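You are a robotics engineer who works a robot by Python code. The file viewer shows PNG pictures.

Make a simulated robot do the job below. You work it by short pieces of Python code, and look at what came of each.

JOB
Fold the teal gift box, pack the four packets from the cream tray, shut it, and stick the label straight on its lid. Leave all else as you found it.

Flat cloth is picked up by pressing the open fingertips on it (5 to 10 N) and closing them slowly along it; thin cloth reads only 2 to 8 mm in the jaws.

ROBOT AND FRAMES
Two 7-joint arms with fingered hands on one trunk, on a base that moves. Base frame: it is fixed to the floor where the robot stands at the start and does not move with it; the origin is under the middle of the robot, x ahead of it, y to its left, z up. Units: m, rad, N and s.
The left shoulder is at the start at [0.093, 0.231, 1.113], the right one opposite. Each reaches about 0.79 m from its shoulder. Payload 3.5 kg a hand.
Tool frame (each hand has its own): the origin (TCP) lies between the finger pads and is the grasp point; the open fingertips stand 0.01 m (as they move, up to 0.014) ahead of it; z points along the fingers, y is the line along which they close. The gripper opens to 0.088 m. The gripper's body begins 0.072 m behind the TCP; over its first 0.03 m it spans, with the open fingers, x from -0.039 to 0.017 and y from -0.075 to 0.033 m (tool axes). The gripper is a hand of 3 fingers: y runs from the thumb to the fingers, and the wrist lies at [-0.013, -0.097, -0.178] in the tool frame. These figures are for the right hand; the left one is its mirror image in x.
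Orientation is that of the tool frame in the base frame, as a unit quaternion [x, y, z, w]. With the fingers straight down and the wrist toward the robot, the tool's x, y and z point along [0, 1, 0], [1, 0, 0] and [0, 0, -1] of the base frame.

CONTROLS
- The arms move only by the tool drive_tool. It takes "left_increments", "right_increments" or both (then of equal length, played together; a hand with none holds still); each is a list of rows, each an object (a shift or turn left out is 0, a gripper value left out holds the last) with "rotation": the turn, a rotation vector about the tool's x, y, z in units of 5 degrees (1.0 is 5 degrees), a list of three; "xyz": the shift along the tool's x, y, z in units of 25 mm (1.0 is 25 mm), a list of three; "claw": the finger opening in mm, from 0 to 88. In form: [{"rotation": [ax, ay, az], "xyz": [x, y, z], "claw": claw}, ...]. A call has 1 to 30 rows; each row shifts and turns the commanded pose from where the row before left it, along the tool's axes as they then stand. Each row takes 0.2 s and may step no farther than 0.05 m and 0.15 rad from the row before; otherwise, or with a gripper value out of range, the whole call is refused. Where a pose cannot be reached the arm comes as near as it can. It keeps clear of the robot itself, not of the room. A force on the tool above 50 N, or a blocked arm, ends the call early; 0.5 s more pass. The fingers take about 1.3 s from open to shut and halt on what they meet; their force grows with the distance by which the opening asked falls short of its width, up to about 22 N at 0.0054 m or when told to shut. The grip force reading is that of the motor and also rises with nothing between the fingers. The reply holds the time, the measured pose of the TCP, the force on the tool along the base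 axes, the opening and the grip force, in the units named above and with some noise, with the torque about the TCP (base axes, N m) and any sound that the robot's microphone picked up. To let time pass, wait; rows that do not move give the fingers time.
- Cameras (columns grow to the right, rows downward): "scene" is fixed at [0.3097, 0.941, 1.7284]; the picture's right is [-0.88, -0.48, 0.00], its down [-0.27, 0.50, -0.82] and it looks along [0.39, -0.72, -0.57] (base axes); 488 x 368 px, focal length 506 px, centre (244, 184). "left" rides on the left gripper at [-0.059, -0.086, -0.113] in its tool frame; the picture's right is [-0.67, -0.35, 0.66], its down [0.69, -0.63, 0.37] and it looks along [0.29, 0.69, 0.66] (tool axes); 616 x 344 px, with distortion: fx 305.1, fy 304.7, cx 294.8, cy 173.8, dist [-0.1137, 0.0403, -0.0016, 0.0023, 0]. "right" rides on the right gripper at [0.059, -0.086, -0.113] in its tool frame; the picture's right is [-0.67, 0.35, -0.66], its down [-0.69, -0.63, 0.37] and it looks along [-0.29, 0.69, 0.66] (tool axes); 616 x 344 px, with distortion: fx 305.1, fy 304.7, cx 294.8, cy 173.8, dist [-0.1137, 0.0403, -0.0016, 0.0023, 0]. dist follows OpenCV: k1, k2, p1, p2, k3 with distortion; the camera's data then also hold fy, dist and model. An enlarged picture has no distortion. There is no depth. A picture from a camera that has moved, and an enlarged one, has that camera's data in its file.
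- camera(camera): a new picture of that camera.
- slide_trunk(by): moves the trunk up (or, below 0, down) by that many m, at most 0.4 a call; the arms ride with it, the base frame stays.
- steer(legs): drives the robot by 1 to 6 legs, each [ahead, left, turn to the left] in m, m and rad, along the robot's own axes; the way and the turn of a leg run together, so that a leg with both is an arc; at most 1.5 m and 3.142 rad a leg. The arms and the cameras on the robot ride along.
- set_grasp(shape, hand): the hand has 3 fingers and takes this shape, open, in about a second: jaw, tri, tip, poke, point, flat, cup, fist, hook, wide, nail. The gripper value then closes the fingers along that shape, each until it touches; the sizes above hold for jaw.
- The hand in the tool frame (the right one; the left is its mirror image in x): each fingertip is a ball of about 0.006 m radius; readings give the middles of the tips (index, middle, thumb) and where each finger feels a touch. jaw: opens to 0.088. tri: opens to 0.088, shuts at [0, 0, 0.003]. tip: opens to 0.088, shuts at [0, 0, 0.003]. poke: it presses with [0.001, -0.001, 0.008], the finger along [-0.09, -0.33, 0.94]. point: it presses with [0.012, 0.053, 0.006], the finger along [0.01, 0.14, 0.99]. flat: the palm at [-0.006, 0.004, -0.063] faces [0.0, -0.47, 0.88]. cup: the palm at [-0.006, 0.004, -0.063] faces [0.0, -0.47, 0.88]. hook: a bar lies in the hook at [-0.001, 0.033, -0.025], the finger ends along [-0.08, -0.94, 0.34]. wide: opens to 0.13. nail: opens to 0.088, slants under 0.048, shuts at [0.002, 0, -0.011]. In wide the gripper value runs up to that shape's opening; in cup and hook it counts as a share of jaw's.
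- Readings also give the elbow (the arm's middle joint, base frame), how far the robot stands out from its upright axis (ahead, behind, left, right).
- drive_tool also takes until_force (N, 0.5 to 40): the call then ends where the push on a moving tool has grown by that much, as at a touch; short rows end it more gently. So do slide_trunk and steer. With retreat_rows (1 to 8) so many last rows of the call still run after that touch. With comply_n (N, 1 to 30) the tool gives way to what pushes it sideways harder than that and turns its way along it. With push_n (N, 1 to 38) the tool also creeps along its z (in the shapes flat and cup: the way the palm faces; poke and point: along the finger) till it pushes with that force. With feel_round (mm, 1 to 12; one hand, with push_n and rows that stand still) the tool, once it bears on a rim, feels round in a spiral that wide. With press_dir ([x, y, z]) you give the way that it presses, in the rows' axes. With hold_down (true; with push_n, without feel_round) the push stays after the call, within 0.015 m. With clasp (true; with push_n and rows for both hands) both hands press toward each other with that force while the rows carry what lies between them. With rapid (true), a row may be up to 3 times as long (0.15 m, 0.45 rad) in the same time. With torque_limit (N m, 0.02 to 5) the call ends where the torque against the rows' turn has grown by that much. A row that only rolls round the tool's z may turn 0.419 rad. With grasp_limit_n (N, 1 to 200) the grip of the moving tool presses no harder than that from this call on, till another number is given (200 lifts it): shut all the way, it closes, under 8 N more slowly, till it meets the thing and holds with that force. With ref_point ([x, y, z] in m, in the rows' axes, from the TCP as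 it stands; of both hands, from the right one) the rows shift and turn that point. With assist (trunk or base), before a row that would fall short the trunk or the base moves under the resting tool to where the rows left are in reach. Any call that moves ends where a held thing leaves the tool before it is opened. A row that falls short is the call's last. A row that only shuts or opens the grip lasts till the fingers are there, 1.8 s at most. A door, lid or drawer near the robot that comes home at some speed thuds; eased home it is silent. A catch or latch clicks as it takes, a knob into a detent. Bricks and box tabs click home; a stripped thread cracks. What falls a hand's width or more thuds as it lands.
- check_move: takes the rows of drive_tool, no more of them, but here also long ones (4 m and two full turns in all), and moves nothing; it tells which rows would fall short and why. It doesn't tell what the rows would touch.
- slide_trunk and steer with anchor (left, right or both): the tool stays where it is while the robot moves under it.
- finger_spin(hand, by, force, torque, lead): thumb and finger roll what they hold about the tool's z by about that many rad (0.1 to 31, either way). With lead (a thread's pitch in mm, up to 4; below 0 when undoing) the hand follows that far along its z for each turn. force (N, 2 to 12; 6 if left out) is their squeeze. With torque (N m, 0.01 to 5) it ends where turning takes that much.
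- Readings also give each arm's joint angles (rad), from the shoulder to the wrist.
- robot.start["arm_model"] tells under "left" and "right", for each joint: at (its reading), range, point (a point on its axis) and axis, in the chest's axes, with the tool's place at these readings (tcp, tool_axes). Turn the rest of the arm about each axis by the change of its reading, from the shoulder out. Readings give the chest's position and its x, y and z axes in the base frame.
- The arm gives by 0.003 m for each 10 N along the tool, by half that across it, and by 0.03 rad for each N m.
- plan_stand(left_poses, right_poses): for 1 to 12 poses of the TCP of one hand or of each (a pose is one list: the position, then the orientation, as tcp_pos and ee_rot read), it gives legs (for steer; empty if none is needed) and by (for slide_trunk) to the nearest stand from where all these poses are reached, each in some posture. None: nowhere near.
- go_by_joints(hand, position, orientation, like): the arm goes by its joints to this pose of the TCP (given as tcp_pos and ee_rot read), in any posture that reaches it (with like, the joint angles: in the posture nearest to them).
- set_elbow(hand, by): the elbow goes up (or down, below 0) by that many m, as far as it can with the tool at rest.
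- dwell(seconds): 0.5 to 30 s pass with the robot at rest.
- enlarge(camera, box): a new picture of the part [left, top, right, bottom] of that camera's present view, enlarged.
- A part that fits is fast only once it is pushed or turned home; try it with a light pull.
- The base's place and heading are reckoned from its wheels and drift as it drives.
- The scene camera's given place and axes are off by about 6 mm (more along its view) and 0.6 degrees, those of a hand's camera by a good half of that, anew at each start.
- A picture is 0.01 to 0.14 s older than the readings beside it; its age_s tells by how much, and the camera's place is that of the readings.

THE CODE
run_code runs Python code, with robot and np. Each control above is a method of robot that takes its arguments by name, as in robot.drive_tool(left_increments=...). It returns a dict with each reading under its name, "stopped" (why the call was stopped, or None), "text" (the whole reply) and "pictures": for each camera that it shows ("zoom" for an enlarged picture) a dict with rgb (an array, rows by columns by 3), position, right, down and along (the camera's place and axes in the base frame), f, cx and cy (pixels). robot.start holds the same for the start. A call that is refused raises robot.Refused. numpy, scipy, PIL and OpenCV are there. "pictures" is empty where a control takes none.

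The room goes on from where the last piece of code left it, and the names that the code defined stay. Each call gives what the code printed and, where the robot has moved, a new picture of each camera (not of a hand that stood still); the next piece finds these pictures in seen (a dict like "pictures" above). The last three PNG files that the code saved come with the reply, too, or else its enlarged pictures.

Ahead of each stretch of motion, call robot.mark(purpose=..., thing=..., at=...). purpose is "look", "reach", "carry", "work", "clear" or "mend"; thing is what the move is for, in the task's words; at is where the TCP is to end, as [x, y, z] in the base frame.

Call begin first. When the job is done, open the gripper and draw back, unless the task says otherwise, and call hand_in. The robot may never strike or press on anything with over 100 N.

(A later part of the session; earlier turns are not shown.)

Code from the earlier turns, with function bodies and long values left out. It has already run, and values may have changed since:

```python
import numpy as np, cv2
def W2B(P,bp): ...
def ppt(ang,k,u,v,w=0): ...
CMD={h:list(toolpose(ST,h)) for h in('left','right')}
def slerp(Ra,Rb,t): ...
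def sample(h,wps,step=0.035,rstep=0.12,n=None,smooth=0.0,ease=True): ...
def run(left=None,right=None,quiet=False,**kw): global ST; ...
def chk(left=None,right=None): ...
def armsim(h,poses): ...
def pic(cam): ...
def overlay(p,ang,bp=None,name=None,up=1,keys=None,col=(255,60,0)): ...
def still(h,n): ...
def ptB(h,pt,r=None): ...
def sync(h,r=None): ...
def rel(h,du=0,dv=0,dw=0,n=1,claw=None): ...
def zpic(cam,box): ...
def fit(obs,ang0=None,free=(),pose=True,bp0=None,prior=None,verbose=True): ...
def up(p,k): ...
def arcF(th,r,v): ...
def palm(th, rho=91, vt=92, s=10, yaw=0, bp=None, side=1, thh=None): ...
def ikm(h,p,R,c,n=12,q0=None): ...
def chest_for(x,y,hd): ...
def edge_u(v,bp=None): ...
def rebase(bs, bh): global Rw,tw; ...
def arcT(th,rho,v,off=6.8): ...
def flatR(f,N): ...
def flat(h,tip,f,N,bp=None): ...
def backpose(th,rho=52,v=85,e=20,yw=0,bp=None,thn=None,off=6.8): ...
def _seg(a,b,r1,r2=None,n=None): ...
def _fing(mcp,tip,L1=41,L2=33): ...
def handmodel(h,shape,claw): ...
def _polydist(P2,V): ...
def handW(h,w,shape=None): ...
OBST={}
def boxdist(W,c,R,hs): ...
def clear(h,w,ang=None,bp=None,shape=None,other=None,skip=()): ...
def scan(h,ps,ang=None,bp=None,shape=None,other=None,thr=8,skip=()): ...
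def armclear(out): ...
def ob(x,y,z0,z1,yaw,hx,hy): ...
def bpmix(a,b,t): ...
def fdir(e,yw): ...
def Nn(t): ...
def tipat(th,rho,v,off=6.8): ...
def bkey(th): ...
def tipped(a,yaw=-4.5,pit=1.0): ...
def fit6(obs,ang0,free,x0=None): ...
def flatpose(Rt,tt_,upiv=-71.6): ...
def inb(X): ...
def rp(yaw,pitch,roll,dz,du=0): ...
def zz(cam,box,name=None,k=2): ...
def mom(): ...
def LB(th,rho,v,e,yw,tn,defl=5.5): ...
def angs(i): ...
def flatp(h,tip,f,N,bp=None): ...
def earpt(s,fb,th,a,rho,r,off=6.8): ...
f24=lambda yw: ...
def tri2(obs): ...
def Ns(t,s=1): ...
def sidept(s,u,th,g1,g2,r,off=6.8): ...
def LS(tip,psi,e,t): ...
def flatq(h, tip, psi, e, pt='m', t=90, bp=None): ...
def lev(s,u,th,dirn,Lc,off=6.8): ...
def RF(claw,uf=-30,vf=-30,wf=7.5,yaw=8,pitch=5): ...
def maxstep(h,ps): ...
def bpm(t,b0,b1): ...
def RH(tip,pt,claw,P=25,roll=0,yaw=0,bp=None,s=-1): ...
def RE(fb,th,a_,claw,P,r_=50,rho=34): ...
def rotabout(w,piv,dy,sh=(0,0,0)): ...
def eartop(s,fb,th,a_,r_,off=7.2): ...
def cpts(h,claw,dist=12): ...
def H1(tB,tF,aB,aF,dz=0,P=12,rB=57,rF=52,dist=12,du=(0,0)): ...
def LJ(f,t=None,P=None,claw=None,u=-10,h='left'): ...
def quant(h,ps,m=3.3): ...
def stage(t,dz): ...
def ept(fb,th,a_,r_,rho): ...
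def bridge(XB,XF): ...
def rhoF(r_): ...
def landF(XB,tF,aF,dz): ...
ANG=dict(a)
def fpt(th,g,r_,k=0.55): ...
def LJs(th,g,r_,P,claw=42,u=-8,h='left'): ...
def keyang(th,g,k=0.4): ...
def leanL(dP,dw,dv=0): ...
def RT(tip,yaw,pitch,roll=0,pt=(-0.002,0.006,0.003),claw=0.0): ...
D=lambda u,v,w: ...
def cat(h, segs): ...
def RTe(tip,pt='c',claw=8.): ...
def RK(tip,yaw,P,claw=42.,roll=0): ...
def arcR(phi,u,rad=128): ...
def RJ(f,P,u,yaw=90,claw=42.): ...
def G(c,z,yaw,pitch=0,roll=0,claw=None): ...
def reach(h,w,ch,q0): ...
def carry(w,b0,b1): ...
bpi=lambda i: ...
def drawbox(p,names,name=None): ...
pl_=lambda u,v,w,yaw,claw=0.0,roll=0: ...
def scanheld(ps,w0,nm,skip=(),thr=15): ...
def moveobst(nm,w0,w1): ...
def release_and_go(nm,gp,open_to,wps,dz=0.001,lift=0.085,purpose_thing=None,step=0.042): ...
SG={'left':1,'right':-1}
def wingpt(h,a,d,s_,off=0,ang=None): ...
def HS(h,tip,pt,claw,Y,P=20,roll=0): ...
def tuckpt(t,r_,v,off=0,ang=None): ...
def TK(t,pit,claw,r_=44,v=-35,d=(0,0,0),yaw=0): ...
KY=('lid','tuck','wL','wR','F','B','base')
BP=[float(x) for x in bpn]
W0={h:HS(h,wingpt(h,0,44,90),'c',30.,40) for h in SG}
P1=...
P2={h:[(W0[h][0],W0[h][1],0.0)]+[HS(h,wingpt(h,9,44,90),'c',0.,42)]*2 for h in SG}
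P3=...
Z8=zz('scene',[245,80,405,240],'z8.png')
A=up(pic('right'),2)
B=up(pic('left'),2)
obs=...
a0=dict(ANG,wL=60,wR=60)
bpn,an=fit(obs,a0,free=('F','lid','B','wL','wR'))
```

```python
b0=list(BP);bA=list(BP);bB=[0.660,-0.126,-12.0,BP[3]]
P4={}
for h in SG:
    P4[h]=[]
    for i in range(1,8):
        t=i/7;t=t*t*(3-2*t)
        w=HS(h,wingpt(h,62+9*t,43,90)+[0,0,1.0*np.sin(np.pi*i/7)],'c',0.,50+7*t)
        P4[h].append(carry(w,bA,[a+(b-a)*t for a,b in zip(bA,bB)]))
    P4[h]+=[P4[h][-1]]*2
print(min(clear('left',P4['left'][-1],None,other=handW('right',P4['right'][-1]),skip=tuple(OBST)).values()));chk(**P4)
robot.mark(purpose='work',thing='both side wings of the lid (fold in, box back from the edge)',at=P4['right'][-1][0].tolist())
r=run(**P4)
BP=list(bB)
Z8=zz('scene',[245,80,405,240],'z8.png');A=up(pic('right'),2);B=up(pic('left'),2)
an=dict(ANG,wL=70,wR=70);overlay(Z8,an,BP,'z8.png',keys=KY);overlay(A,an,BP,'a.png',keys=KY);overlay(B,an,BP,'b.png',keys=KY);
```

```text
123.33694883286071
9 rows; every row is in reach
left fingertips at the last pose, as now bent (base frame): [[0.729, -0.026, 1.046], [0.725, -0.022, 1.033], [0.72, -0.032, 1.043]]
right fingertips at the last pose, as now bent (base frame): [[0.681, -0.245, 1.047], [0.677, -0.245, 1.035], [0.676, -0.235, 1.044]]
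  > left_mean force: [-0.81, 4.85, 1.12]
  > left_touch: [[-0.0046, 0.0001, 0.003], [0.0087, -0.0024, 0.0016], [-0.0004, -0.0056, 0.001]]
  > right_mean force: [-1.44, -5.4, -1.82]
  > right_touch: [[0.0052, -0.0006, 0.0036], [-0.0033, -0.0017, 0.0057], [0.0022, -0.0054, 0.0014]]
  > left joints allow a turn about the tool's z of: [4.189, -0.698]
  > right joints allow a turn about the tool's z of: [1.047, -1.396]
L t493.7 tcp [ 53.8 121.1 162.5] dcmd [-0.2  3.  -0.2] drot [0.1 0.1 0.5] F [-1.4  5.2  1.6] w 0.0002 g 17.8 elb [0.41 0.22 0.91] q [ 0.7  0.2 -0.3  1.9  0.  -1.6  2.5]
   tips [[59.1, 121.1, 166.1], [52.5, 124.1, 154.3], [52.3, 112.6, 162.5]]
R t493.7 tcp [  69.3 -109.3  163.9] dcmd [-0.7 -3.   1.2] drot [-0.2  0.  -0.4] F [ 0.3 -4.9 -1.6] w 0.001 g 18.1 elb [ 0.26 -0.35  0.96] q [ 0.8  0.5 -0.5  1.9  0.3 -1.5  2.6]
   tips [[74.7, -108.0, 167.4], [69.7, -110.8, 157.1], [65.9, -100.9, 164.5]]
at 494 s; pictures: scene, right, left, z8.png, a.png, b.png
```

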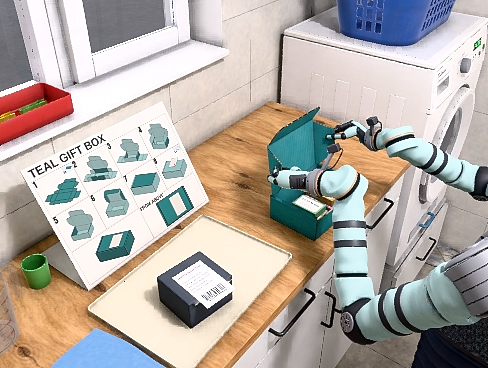

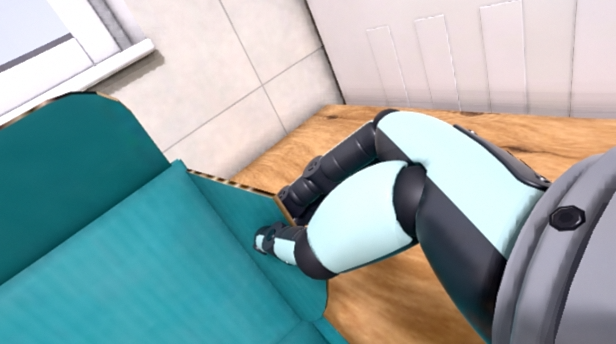

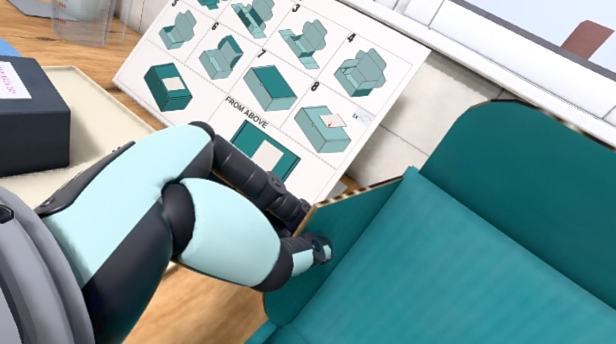

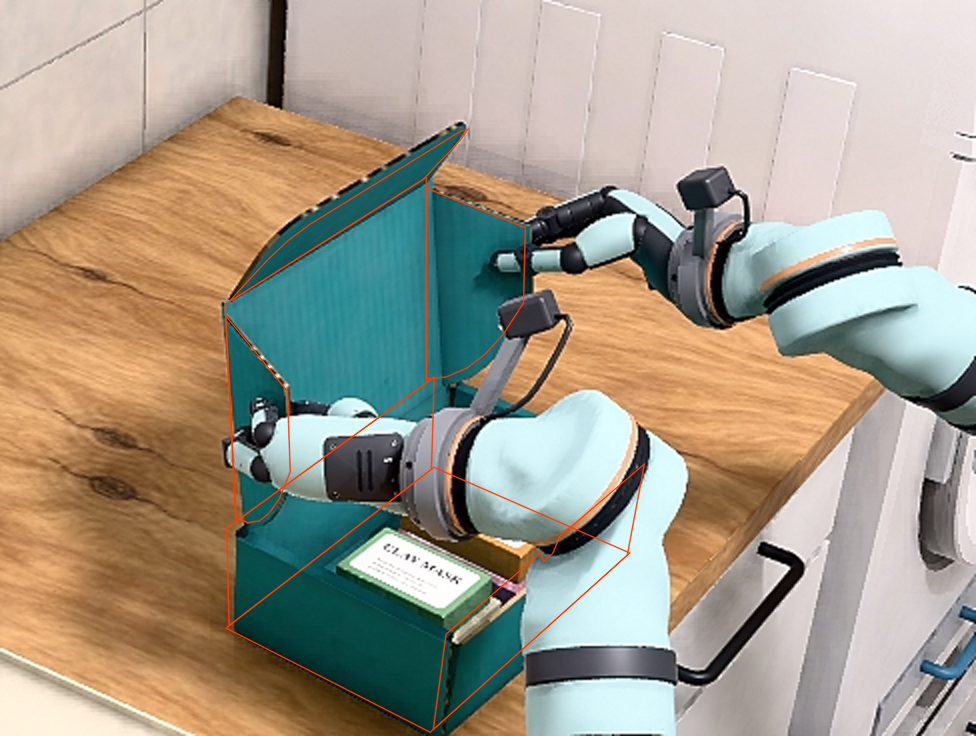

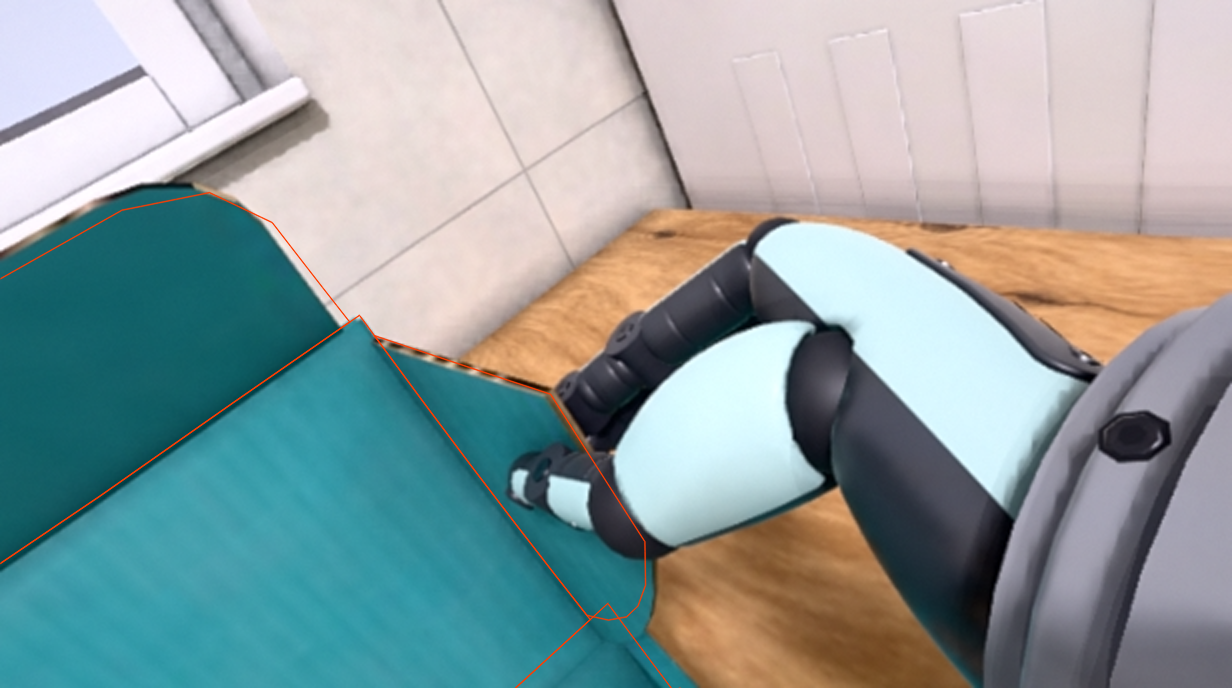

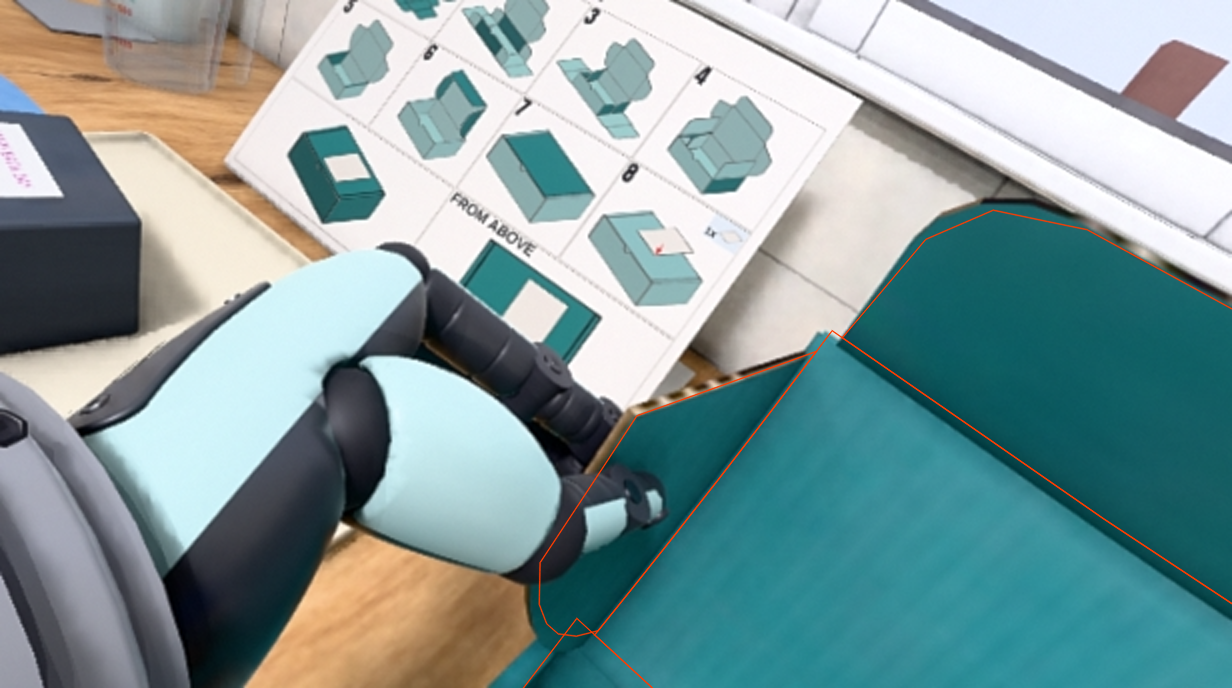

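```python
ANG.update(B=85.5,lid=-1.0)
seq=[(64,42,95,0.,56),(57,42,95,12.,52),(49,42,95,25.,47),(41,41,96,38.,42),(32,38,99,50.,37),(24,32,105,50.,32),(21,27,109,50.,29)]
P5={h:[HS(h,wingpt(h,a_,d_,s_,7.5 if a_>30 else 9.0),'i',cl,Y_) for a_,d_,s_,cl,Y_ in seq] for h in SG}
for h in SG:
    print([W2B(w[0],BP).round().tolist() for w in [CMD[h]]+P5[h]],maxstep(h,P5[h]))
    scan(h,P5[h],lambda i:dict(ANG,wL=max(34,seq[i][0]),wR=max(34,seq[i][0])),thr=8)
r=run(**{h:P5[h]+[P5[h][-1]] for h in SG})
Z8=zz('scene',[245,80,405,240],'z8.png');A=up(pic('right'),2);B=up(pic('left'),2)
an=dict(ANG,wL=34,wR=34);overlay(Z8,an,BP,'z8.png',keys=KY);overlay(A,an,BP,'a.png',keys=KY);overlay(B,an,BP,'b.png',keys=KY);
```

```text
[[42.0, 112.0, 163.0], [46.0, 120.0, 162.0], [45.0, 120.0, 162.0], [45.0, 120.0, 162.0], [45.0, 120.0, 162.0], [47.0, 118.0, 164.0], [55.0, 117.0, 169.0], [58.0, 114.0, 173.0]] (np.float64(0.009789462405379774), np.float64(0.08726646259971649))
left near: thumb-wL -3@0, index-wL 2@0, middle-wL 3@3
[[42.0, -112.0, 163.0], [46.0, -120.0, 162.0], [45.0, -120.0, 162.0], [45.0, -120.0, 162.0], [45.0, -120.0, 162.0], [47.0, -118.0, 164.0], [55.0, -117.0, 169.0], [58.0, -114.0, 173.0]] (np.float64(0.009789462405379831), np.float64(0.08726646259971653))
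right near: thumb-wR -3@0, index-wR 2@0, middle-wR 3@3
  > left joints allow a turn about the tool's z of: [5.76, -1.396]
  > right joints allow a turn about the tool's z of: [1.92, -2.269]
L t495.8 tcp [ 58.9 115.2 174.3] dcmd [0.8 0.9 1.3] drot [-0.3  0.1  0.3] F [ 0.5  0.4 -0.2] w 0.0495 g 0.2 elb [0.45 0.32 0.96] q [ 0.7  0.5 -0.3  1.9  0.6 -1.1  2.1]
   tips [[88.0, 126.1, 177.8], [86.2, 130.4, 165.1], [32.1, 98.0, 174.0]]
R t495.8 tcp [  58.2 -114.8  174.3] dcmd [ 0.1 -0.6  1.3] drot [ 0.1 -0.1 -0.1] F [-0.1 -0.   0.2] w 0.0484 g 0.0 elb [ 0.25 -0.43  1.04] q [ 0.9  0.8 -0.6  1.7  0.8 -0.8  2.1]
   tips [[87.6, -126.7, 177.9], [85.1, -130.7, 165.0], [30.7, -97.2, 173.1]]
at 496 s; pictures: scene, right, left, z8.png, a.png, b.png
```

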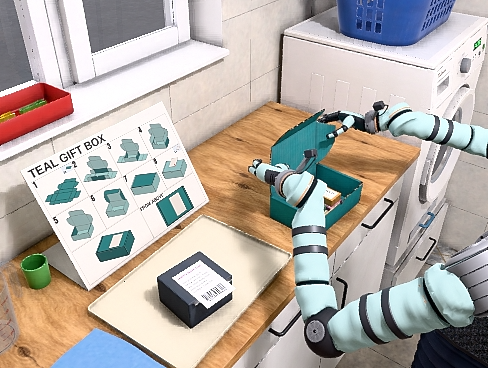

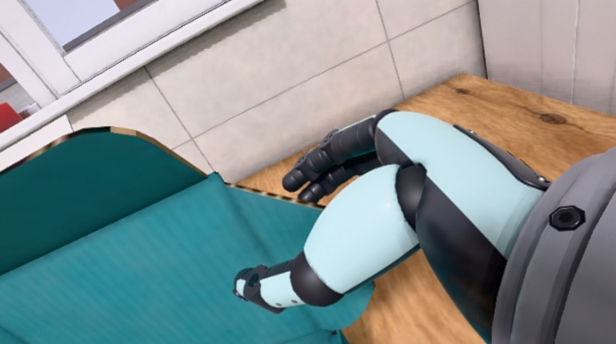

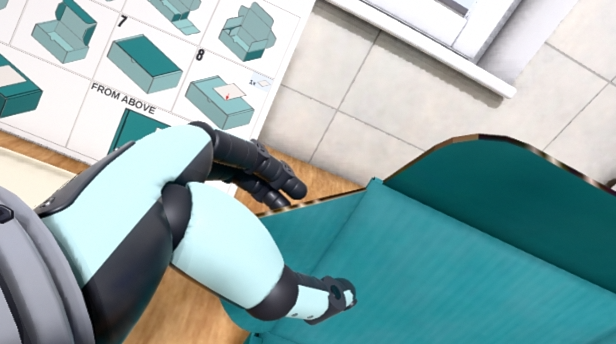

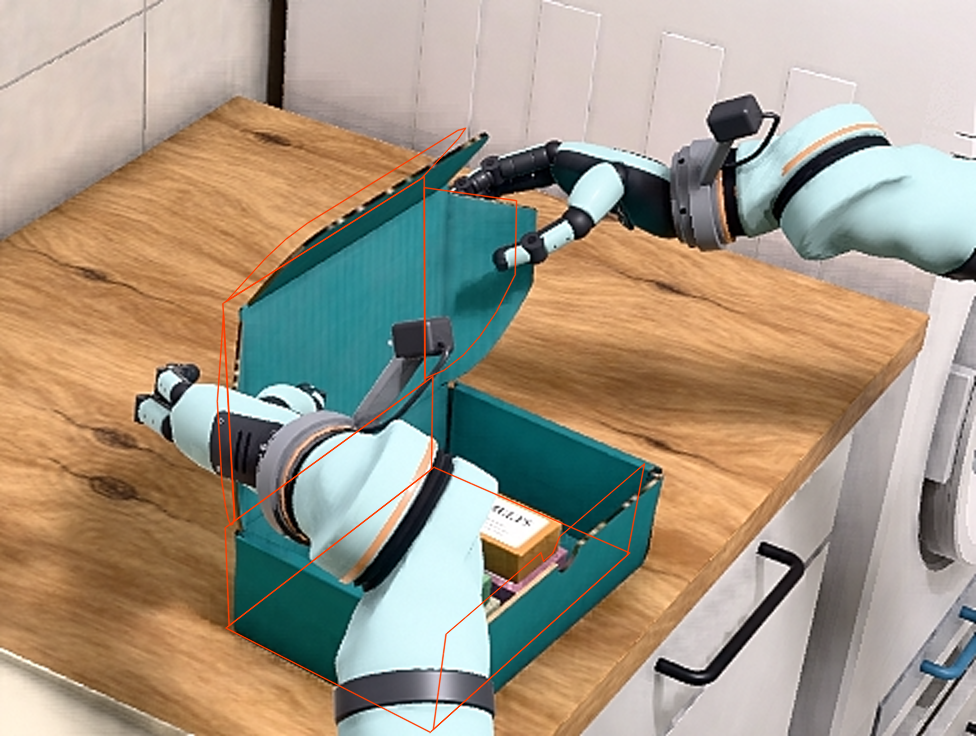

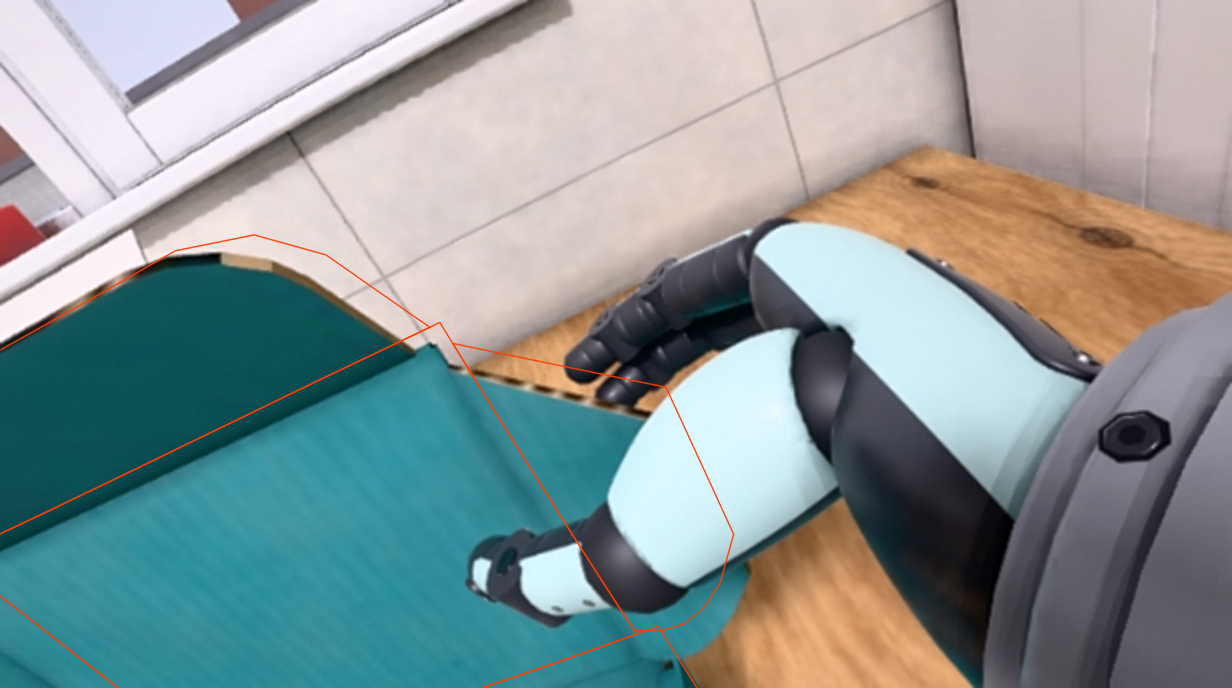

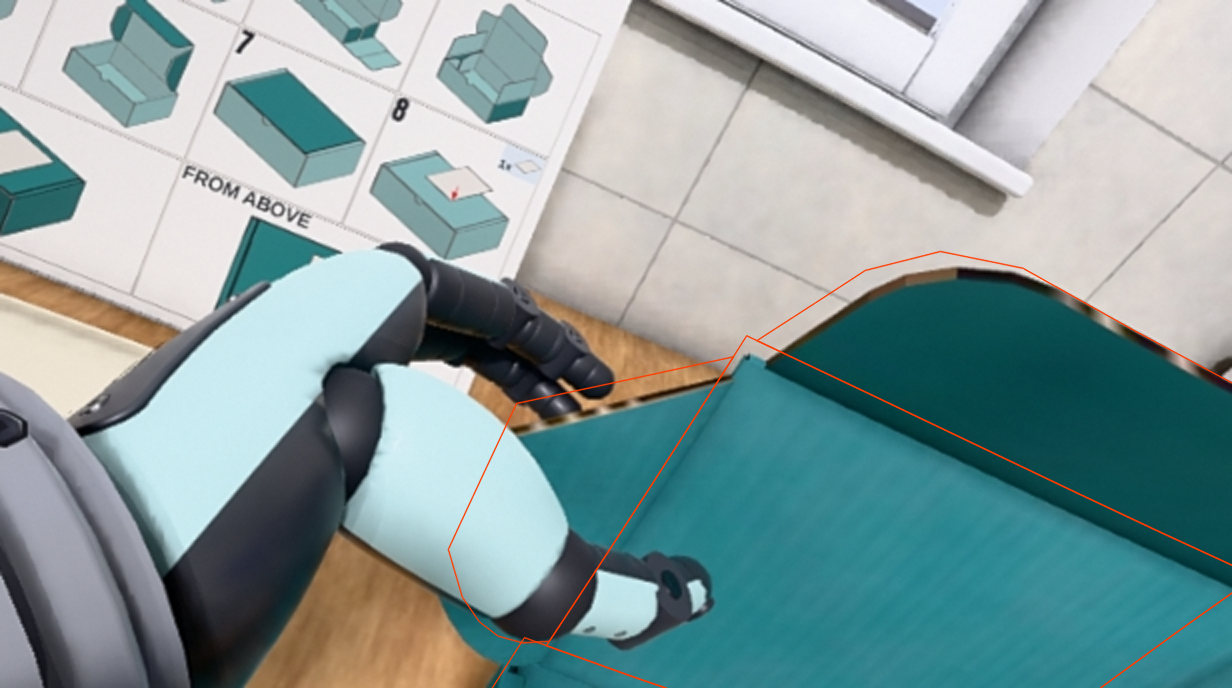

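```python
obs=[(Z8,'wR',(253,-157,0),534,208),(Z8,'lid',(280,97.2,0),243,306),(Z8,'lid',(280,-97.2,0),447,183),(Z8,'base',(-71.6,-109,0),645,562),(Z8,'F',(-140,-106,0),661,473),(Z8,'base',(71.6,109,0),232,625),(Z8,'oL',(73,177.4,0),237,532),
(A,'lid',(280,-97.2,0),431,346),(A,'wR',(203,-157,0),748,568),(A,'sR',(69,-184.2,0),669,665),(B,'lid',(280,97.2,0),748,355),(B,'wL',(203,157,0),441,603),(B,'sL',(69,184.2,0),514,673)]
bpn,an=fit(obs,dict(ANG,wL=34,wR=34),free=('F','lid','wL','wR'))
for p_,a_,b_,v_ in((B,(243,306),(748,355),97.2),(A,(447,183),(431,346),-97.2)):
    X,res=tri2([(Z8,*a_),(p_,*b_)]);print(W2B(X,bpn).round(1),res,ppt(an,'lid',280,v_).round(1))
print([edge_u(v,bpn) for v in(-109,109)])
overlay(Z8,an,bpn,'z8.png',keys=KY);overlay(A,an,bpn,'a.png',keys=KY+('sR',));overlay(B,an,bpn,'b.png',keys=KY+('sL',));
```

```text
pose [  0.6525  -0.1234 -13.0555   0.8806] d [-7.5  2.6 -1.1] ang {'F': 86.1, 'B': 85.5, 'eBL': 90.0, 'eFL': 90.0, 'oL': 90.0, 'sL': 72.0, 'iL': 108.0, 'lid': 1.4, 'eBR': 90.0, 'eFR': 90.0, 'oR': 90.0, 'sR': 76.0, 'iR': 104.0, 'tuck': 40.0, 'wL': 41.2, 'wR': 31.4} res [ 1.1 -0.2 -1.3  1.7 -0.4  0.1 -2.1 -0.9 -0.1  0.2  1.1  3.7 -0.8  2.2  0.7  0.5  1.2 -0.2 -3.9  1.7  1.6  0.7  1.4 -0.6  4.8 -0.2]
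[ 81.3  99.7 210.6] [-0.3  1.4  1.2 -0.8] [ 84.5  97.2 208. ]
[ 84.  -97.  208.7] [-0.1 -0.3  0.1  0.3] [ 84.5 -97.2 208. ]
[np.float64(-104.41564247922643), np.float64(-120.63674763513512)]
at 496 s; pictures: z8.png, a.png, b.png
```

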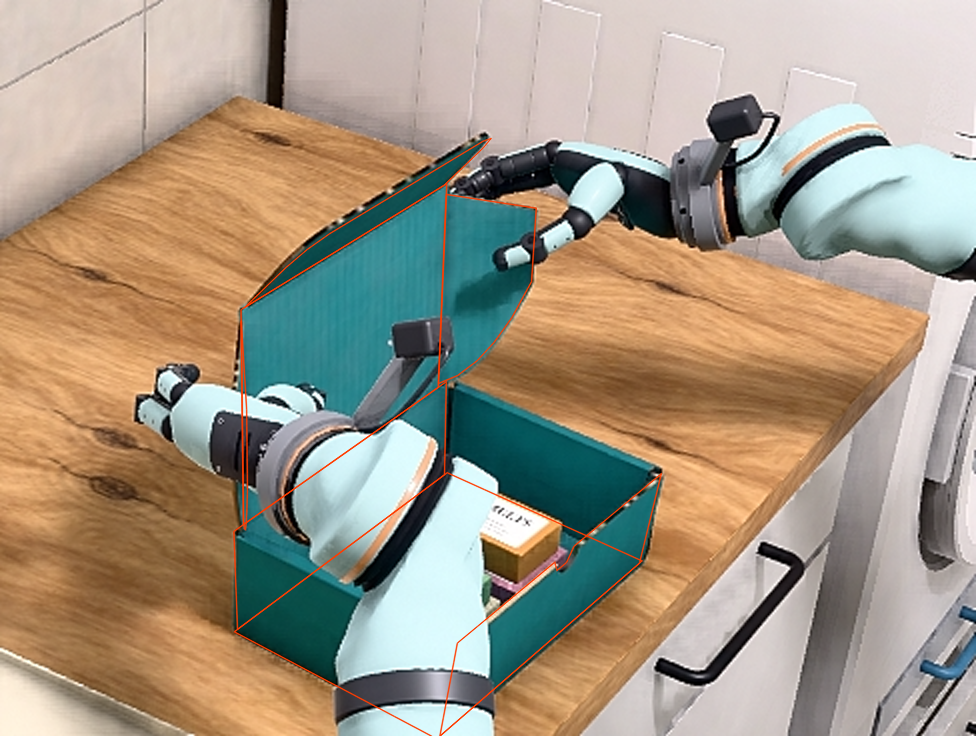

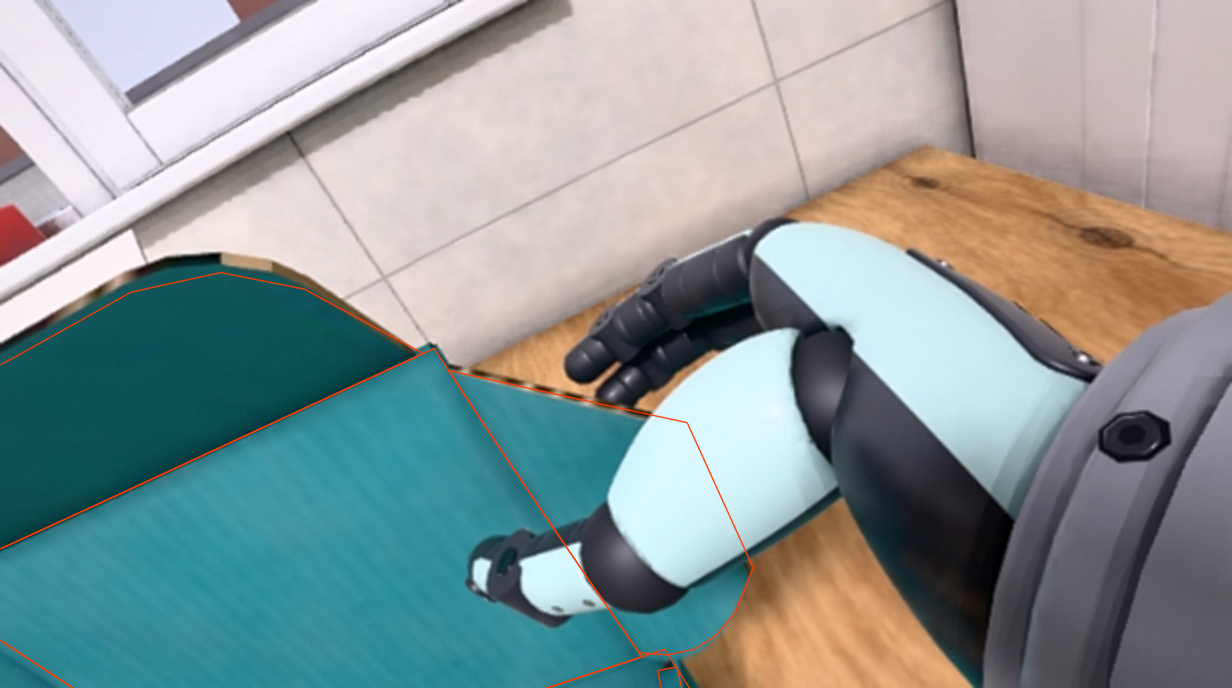

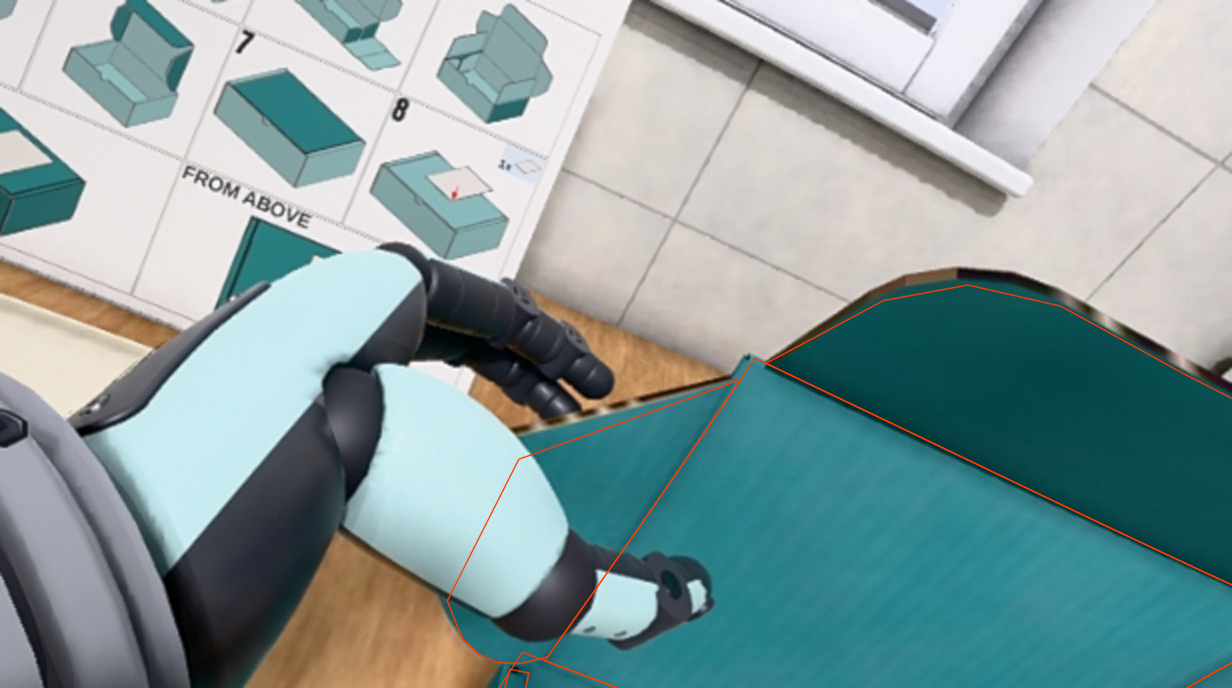

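```python
BP=[float(x) for x in bpn];ANG.update(F=86.1,B=85.5,lid=1.8,tuck=37.)
sync('left');sync('right')
seq=[(22,33),(32,33.5),(42,32.3),(52,31),(62,29.6),(71,28.3),(80,27),(88,25.8),(95,25)]
def wp6(h,a_,d_,ang=None,Y_=None,s_=110,extra=0):
    off=6.8-3.0*np.clip((a_-32)/36,0,1)-extra
    return HS(h,wingpt(h,a_,d_,s_,off,ang),'i',50.,29-23*np.clip((a_-22)/73,0,1) if Y_ is None else Y_)
P6={h:[wp6(h,*x) for x in seq] for h in SG}
for h in SG: print(maxstep(h,P6[h]));scan(h,P6[h],lambda i:dict(ANG,wL=max(32,seq[i][0]),wR=max(32,seq[i][0])),thr=10)
robot.mark(purpose='work',thing='both side wings of the lid (hold them square)',at=P6['right'][-1][0].tolist())
r=run(**{h:P6[h]+[P6[h][-1]]*3 for h in SG})
Z8=zz('scene',[245,80,405,240],'z8.png');A=up(pic('right'),2);B=up(pic('left'),2)
an=dict(ANG,wL=95,wR=95);overlay(Z8,an,BP,'z8.png',keys=KY);overlay(A,an,BP,'a.png',keys=KY);overlay(B,an,BP,'b.png',keys=KY);
```

```text
(np.float64(0.016916511348716218), np.float64(0.054989825747766626))
left near: index-wL -3@8, middle-wL 1@8
(np.float64(0.0205573362536723), np.float64(0.0549898257477667))
right near: index-wR -3@8, middle-wR 1@8
  > left_mean force: [0.13, -0.19, -0.16]
  > right_mean force: [0.48, -0.57, 0.08]
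  > right_touch: [[0.0057, 0.0273, 0.0057], -, -]
  > left joints allow a turn about the tool's z of: [0.349, -1.92]
  > right joints allow a turn about the tool's z of: [1.92, 0.0]
L t499.3 tcp [ 27.   99.5 172. ] dcmd [ 0.3  0.3 -3.5] drot [ 0.3 -0.1  0.1] F [-0.1  1.   0. ] w 0.05 g 0.0 elb [0.47 0.37 1.01] q [ 0.8  0.8 -0.4  1.8  1.2 -0.8  1.6]
   tips [[58.0, 98.0, 175.5], [58.4, 104.1, 161.8], [-4.4, 94.3, 171.6]]
R t499.3 tcp [ 26.  -98.6 174.2] dcmd [-0.7  0.6 -1.3] drot [ 0.2  0.3 -0.3] F [ 0.6 -1.5  0.3] w 0.0507 g 0.0 elb [ 0.24 -0.46  1.11] q [ 1.1  1.1 -0.9  1.7  1.8 -0.3  1.2]
   tips [[57.0, -96.5, 177.0], [56.9, -103.0, 164.7], [-6.2, -93.1, 173.2]]
at 499 s; pictures: scene, right, left, z8.png, a.png, b.png
```

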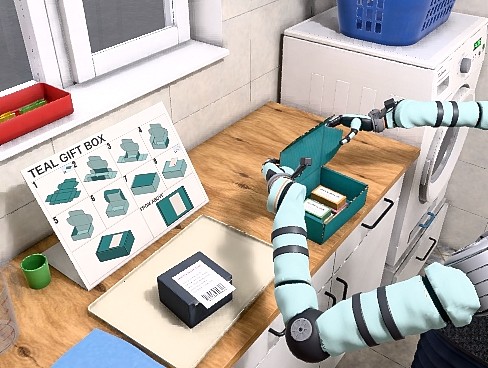

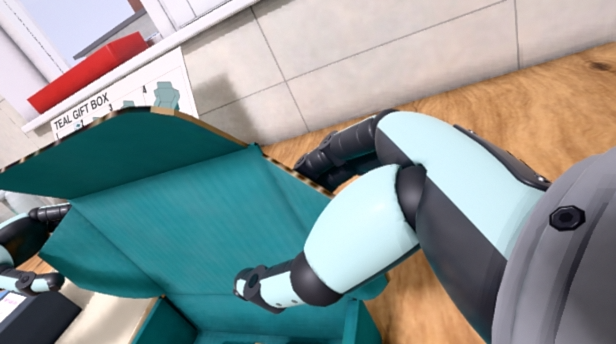

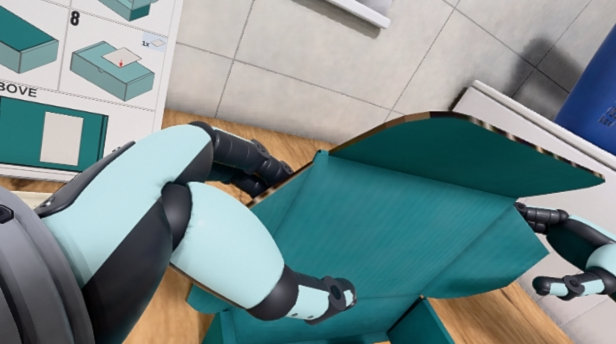

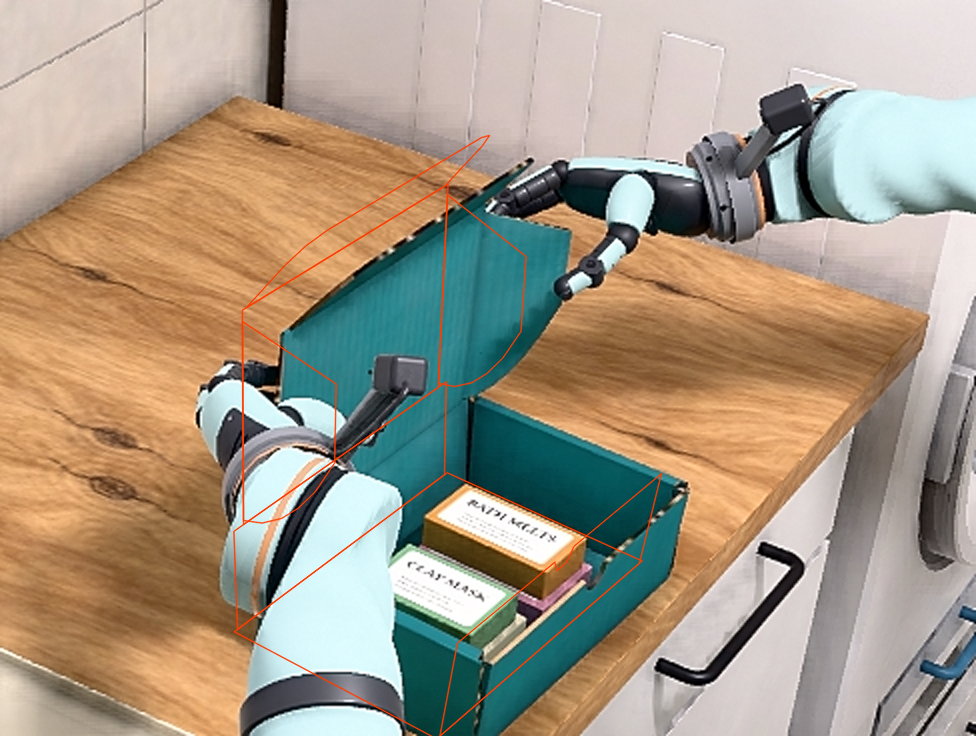

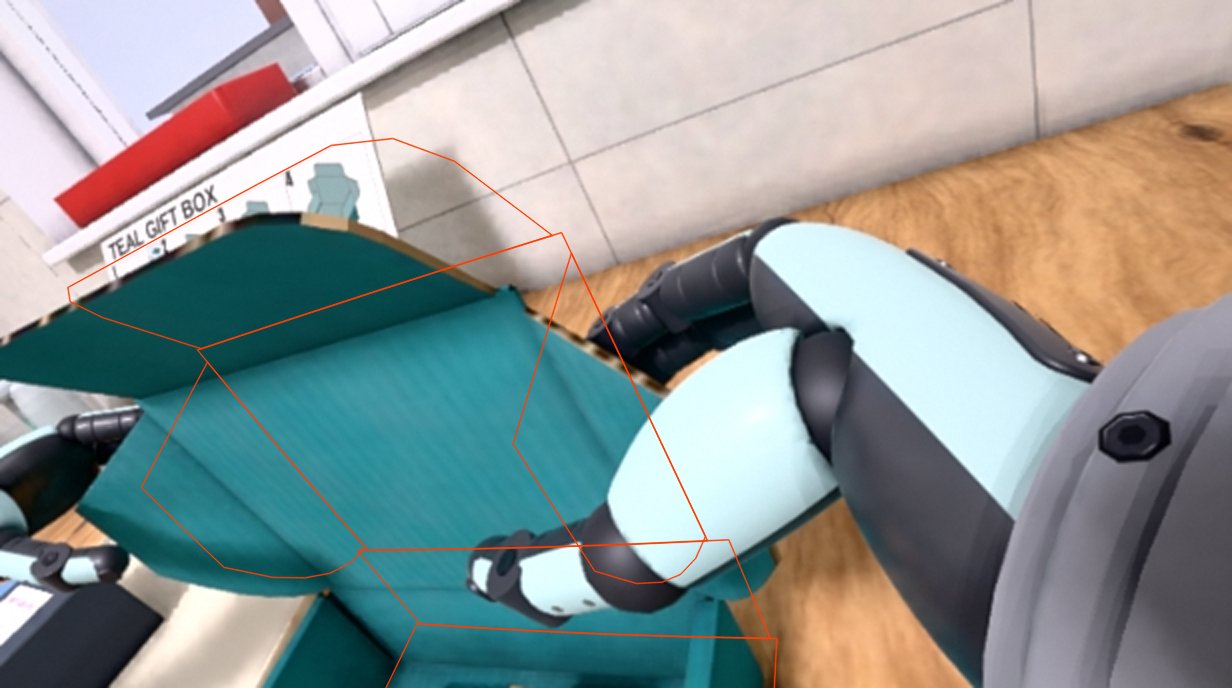

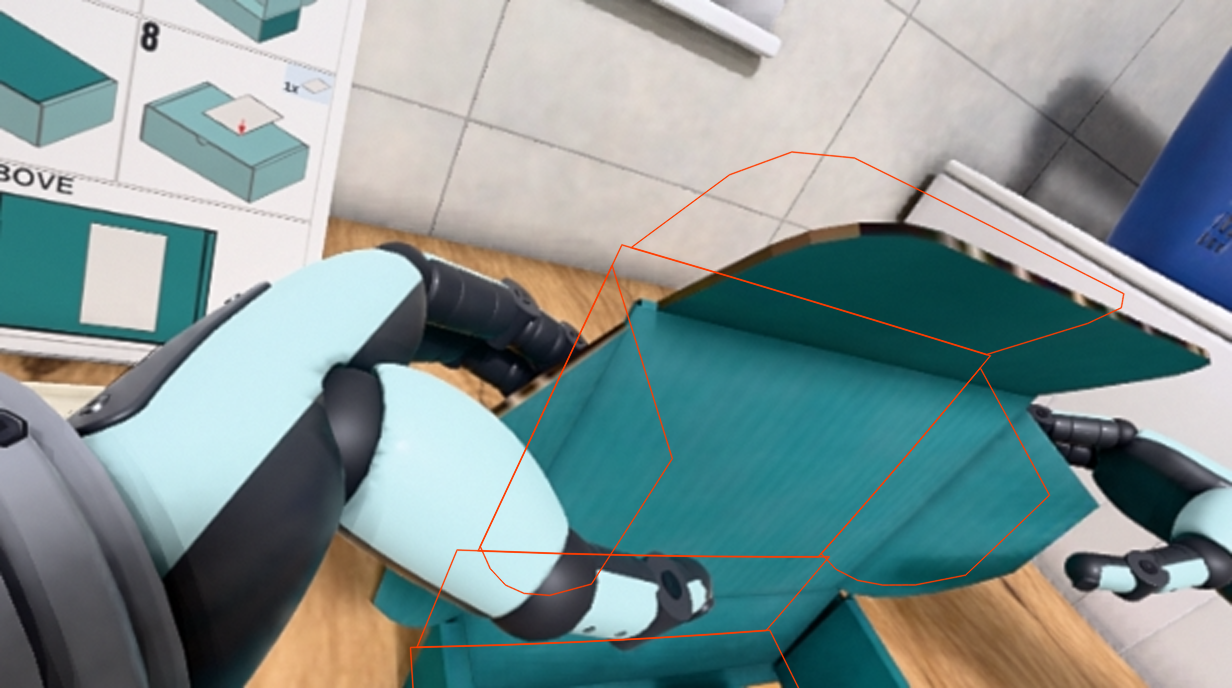

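```python
obs=[(Z8,'wR',(253,-157,0),570,230),(Z8,'lid',(280,97.2,0),285,331),(Z8,'base',(-71.6,-109,0),671,576),(Z8,'F',(-140,-106,0),687,488),(Z8,'F',(-140,106,0),486,662),(Z8,'sR',(69,-184.2,0),474,400),
(A,'lid',(280,-97.2,0),510,287),(A,'lid',(280,97.2,0),139,402),(A,'wL',(253,157,0),78,508),(A,'wR',(203,-157,0),777,562),(A,'sL',(69,184.2,0),328,594),(B,'lid',(280,97.2,0),638,302),(B,'wL',(203,157,0),373,600),(B,'wR',(253,-157,0),1097,506),(B,'lid',(280,-97.2,0),1034,398),(B,'sR',(69,-184.2,0),845,597)]
bpn,an=fit(obs,dict(ANG,wL=34,wR=34),free=('F','lid','wL','wR'),prior=100)
print([edge_u(v,bpn) for v in(-109,109)])
overlay(Z8,an,bpn,'z8.png',keys=KY);overlay(A,an,bpn,'a.png',keys=KY+('sR',));overlay(B,an,bpn,'b.png',keys=KY+('sL',));
CB=zz('left',[0,85,120,185]);
```

```text
pose [  0.6335  -0.1148 -12.3461   0.8806] d [-19.    8.6   0.7] ang {'F': 86.4, 'B': 85.5, 'eBL': 90.0, 'eFL': 90.0, 'oL': 90.0, 'sL': 72.0, 'iL': 108.0, 'lid': 6.0, 'eBR': 90.0, 'eFR': 90.0, 'oR': 90.0, 'sR': 76.0, 'iR': 104.0, 'tuck': 37.0, 'wL': 35.0, 'wR': 33.0} res [ 1.1 -0.1 -1.1  1.3 -2.7 -0.4 -0.5 -0.3  0.6  0.1  0.4  0.1  0.3  0.9 -0.3 -1.7 -1.3  0.3  0.7 -0.1 -1.8  0.1  1.1 -0.2  0.4 -1.2  0.8 -0.4  0.2 -0.3  0.8
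  0.5]
[np.float64(-85.56927333421366), np.float64(-99.0787928424652)]
at 499 s; pictures: z8.png, a.png, b.png
```

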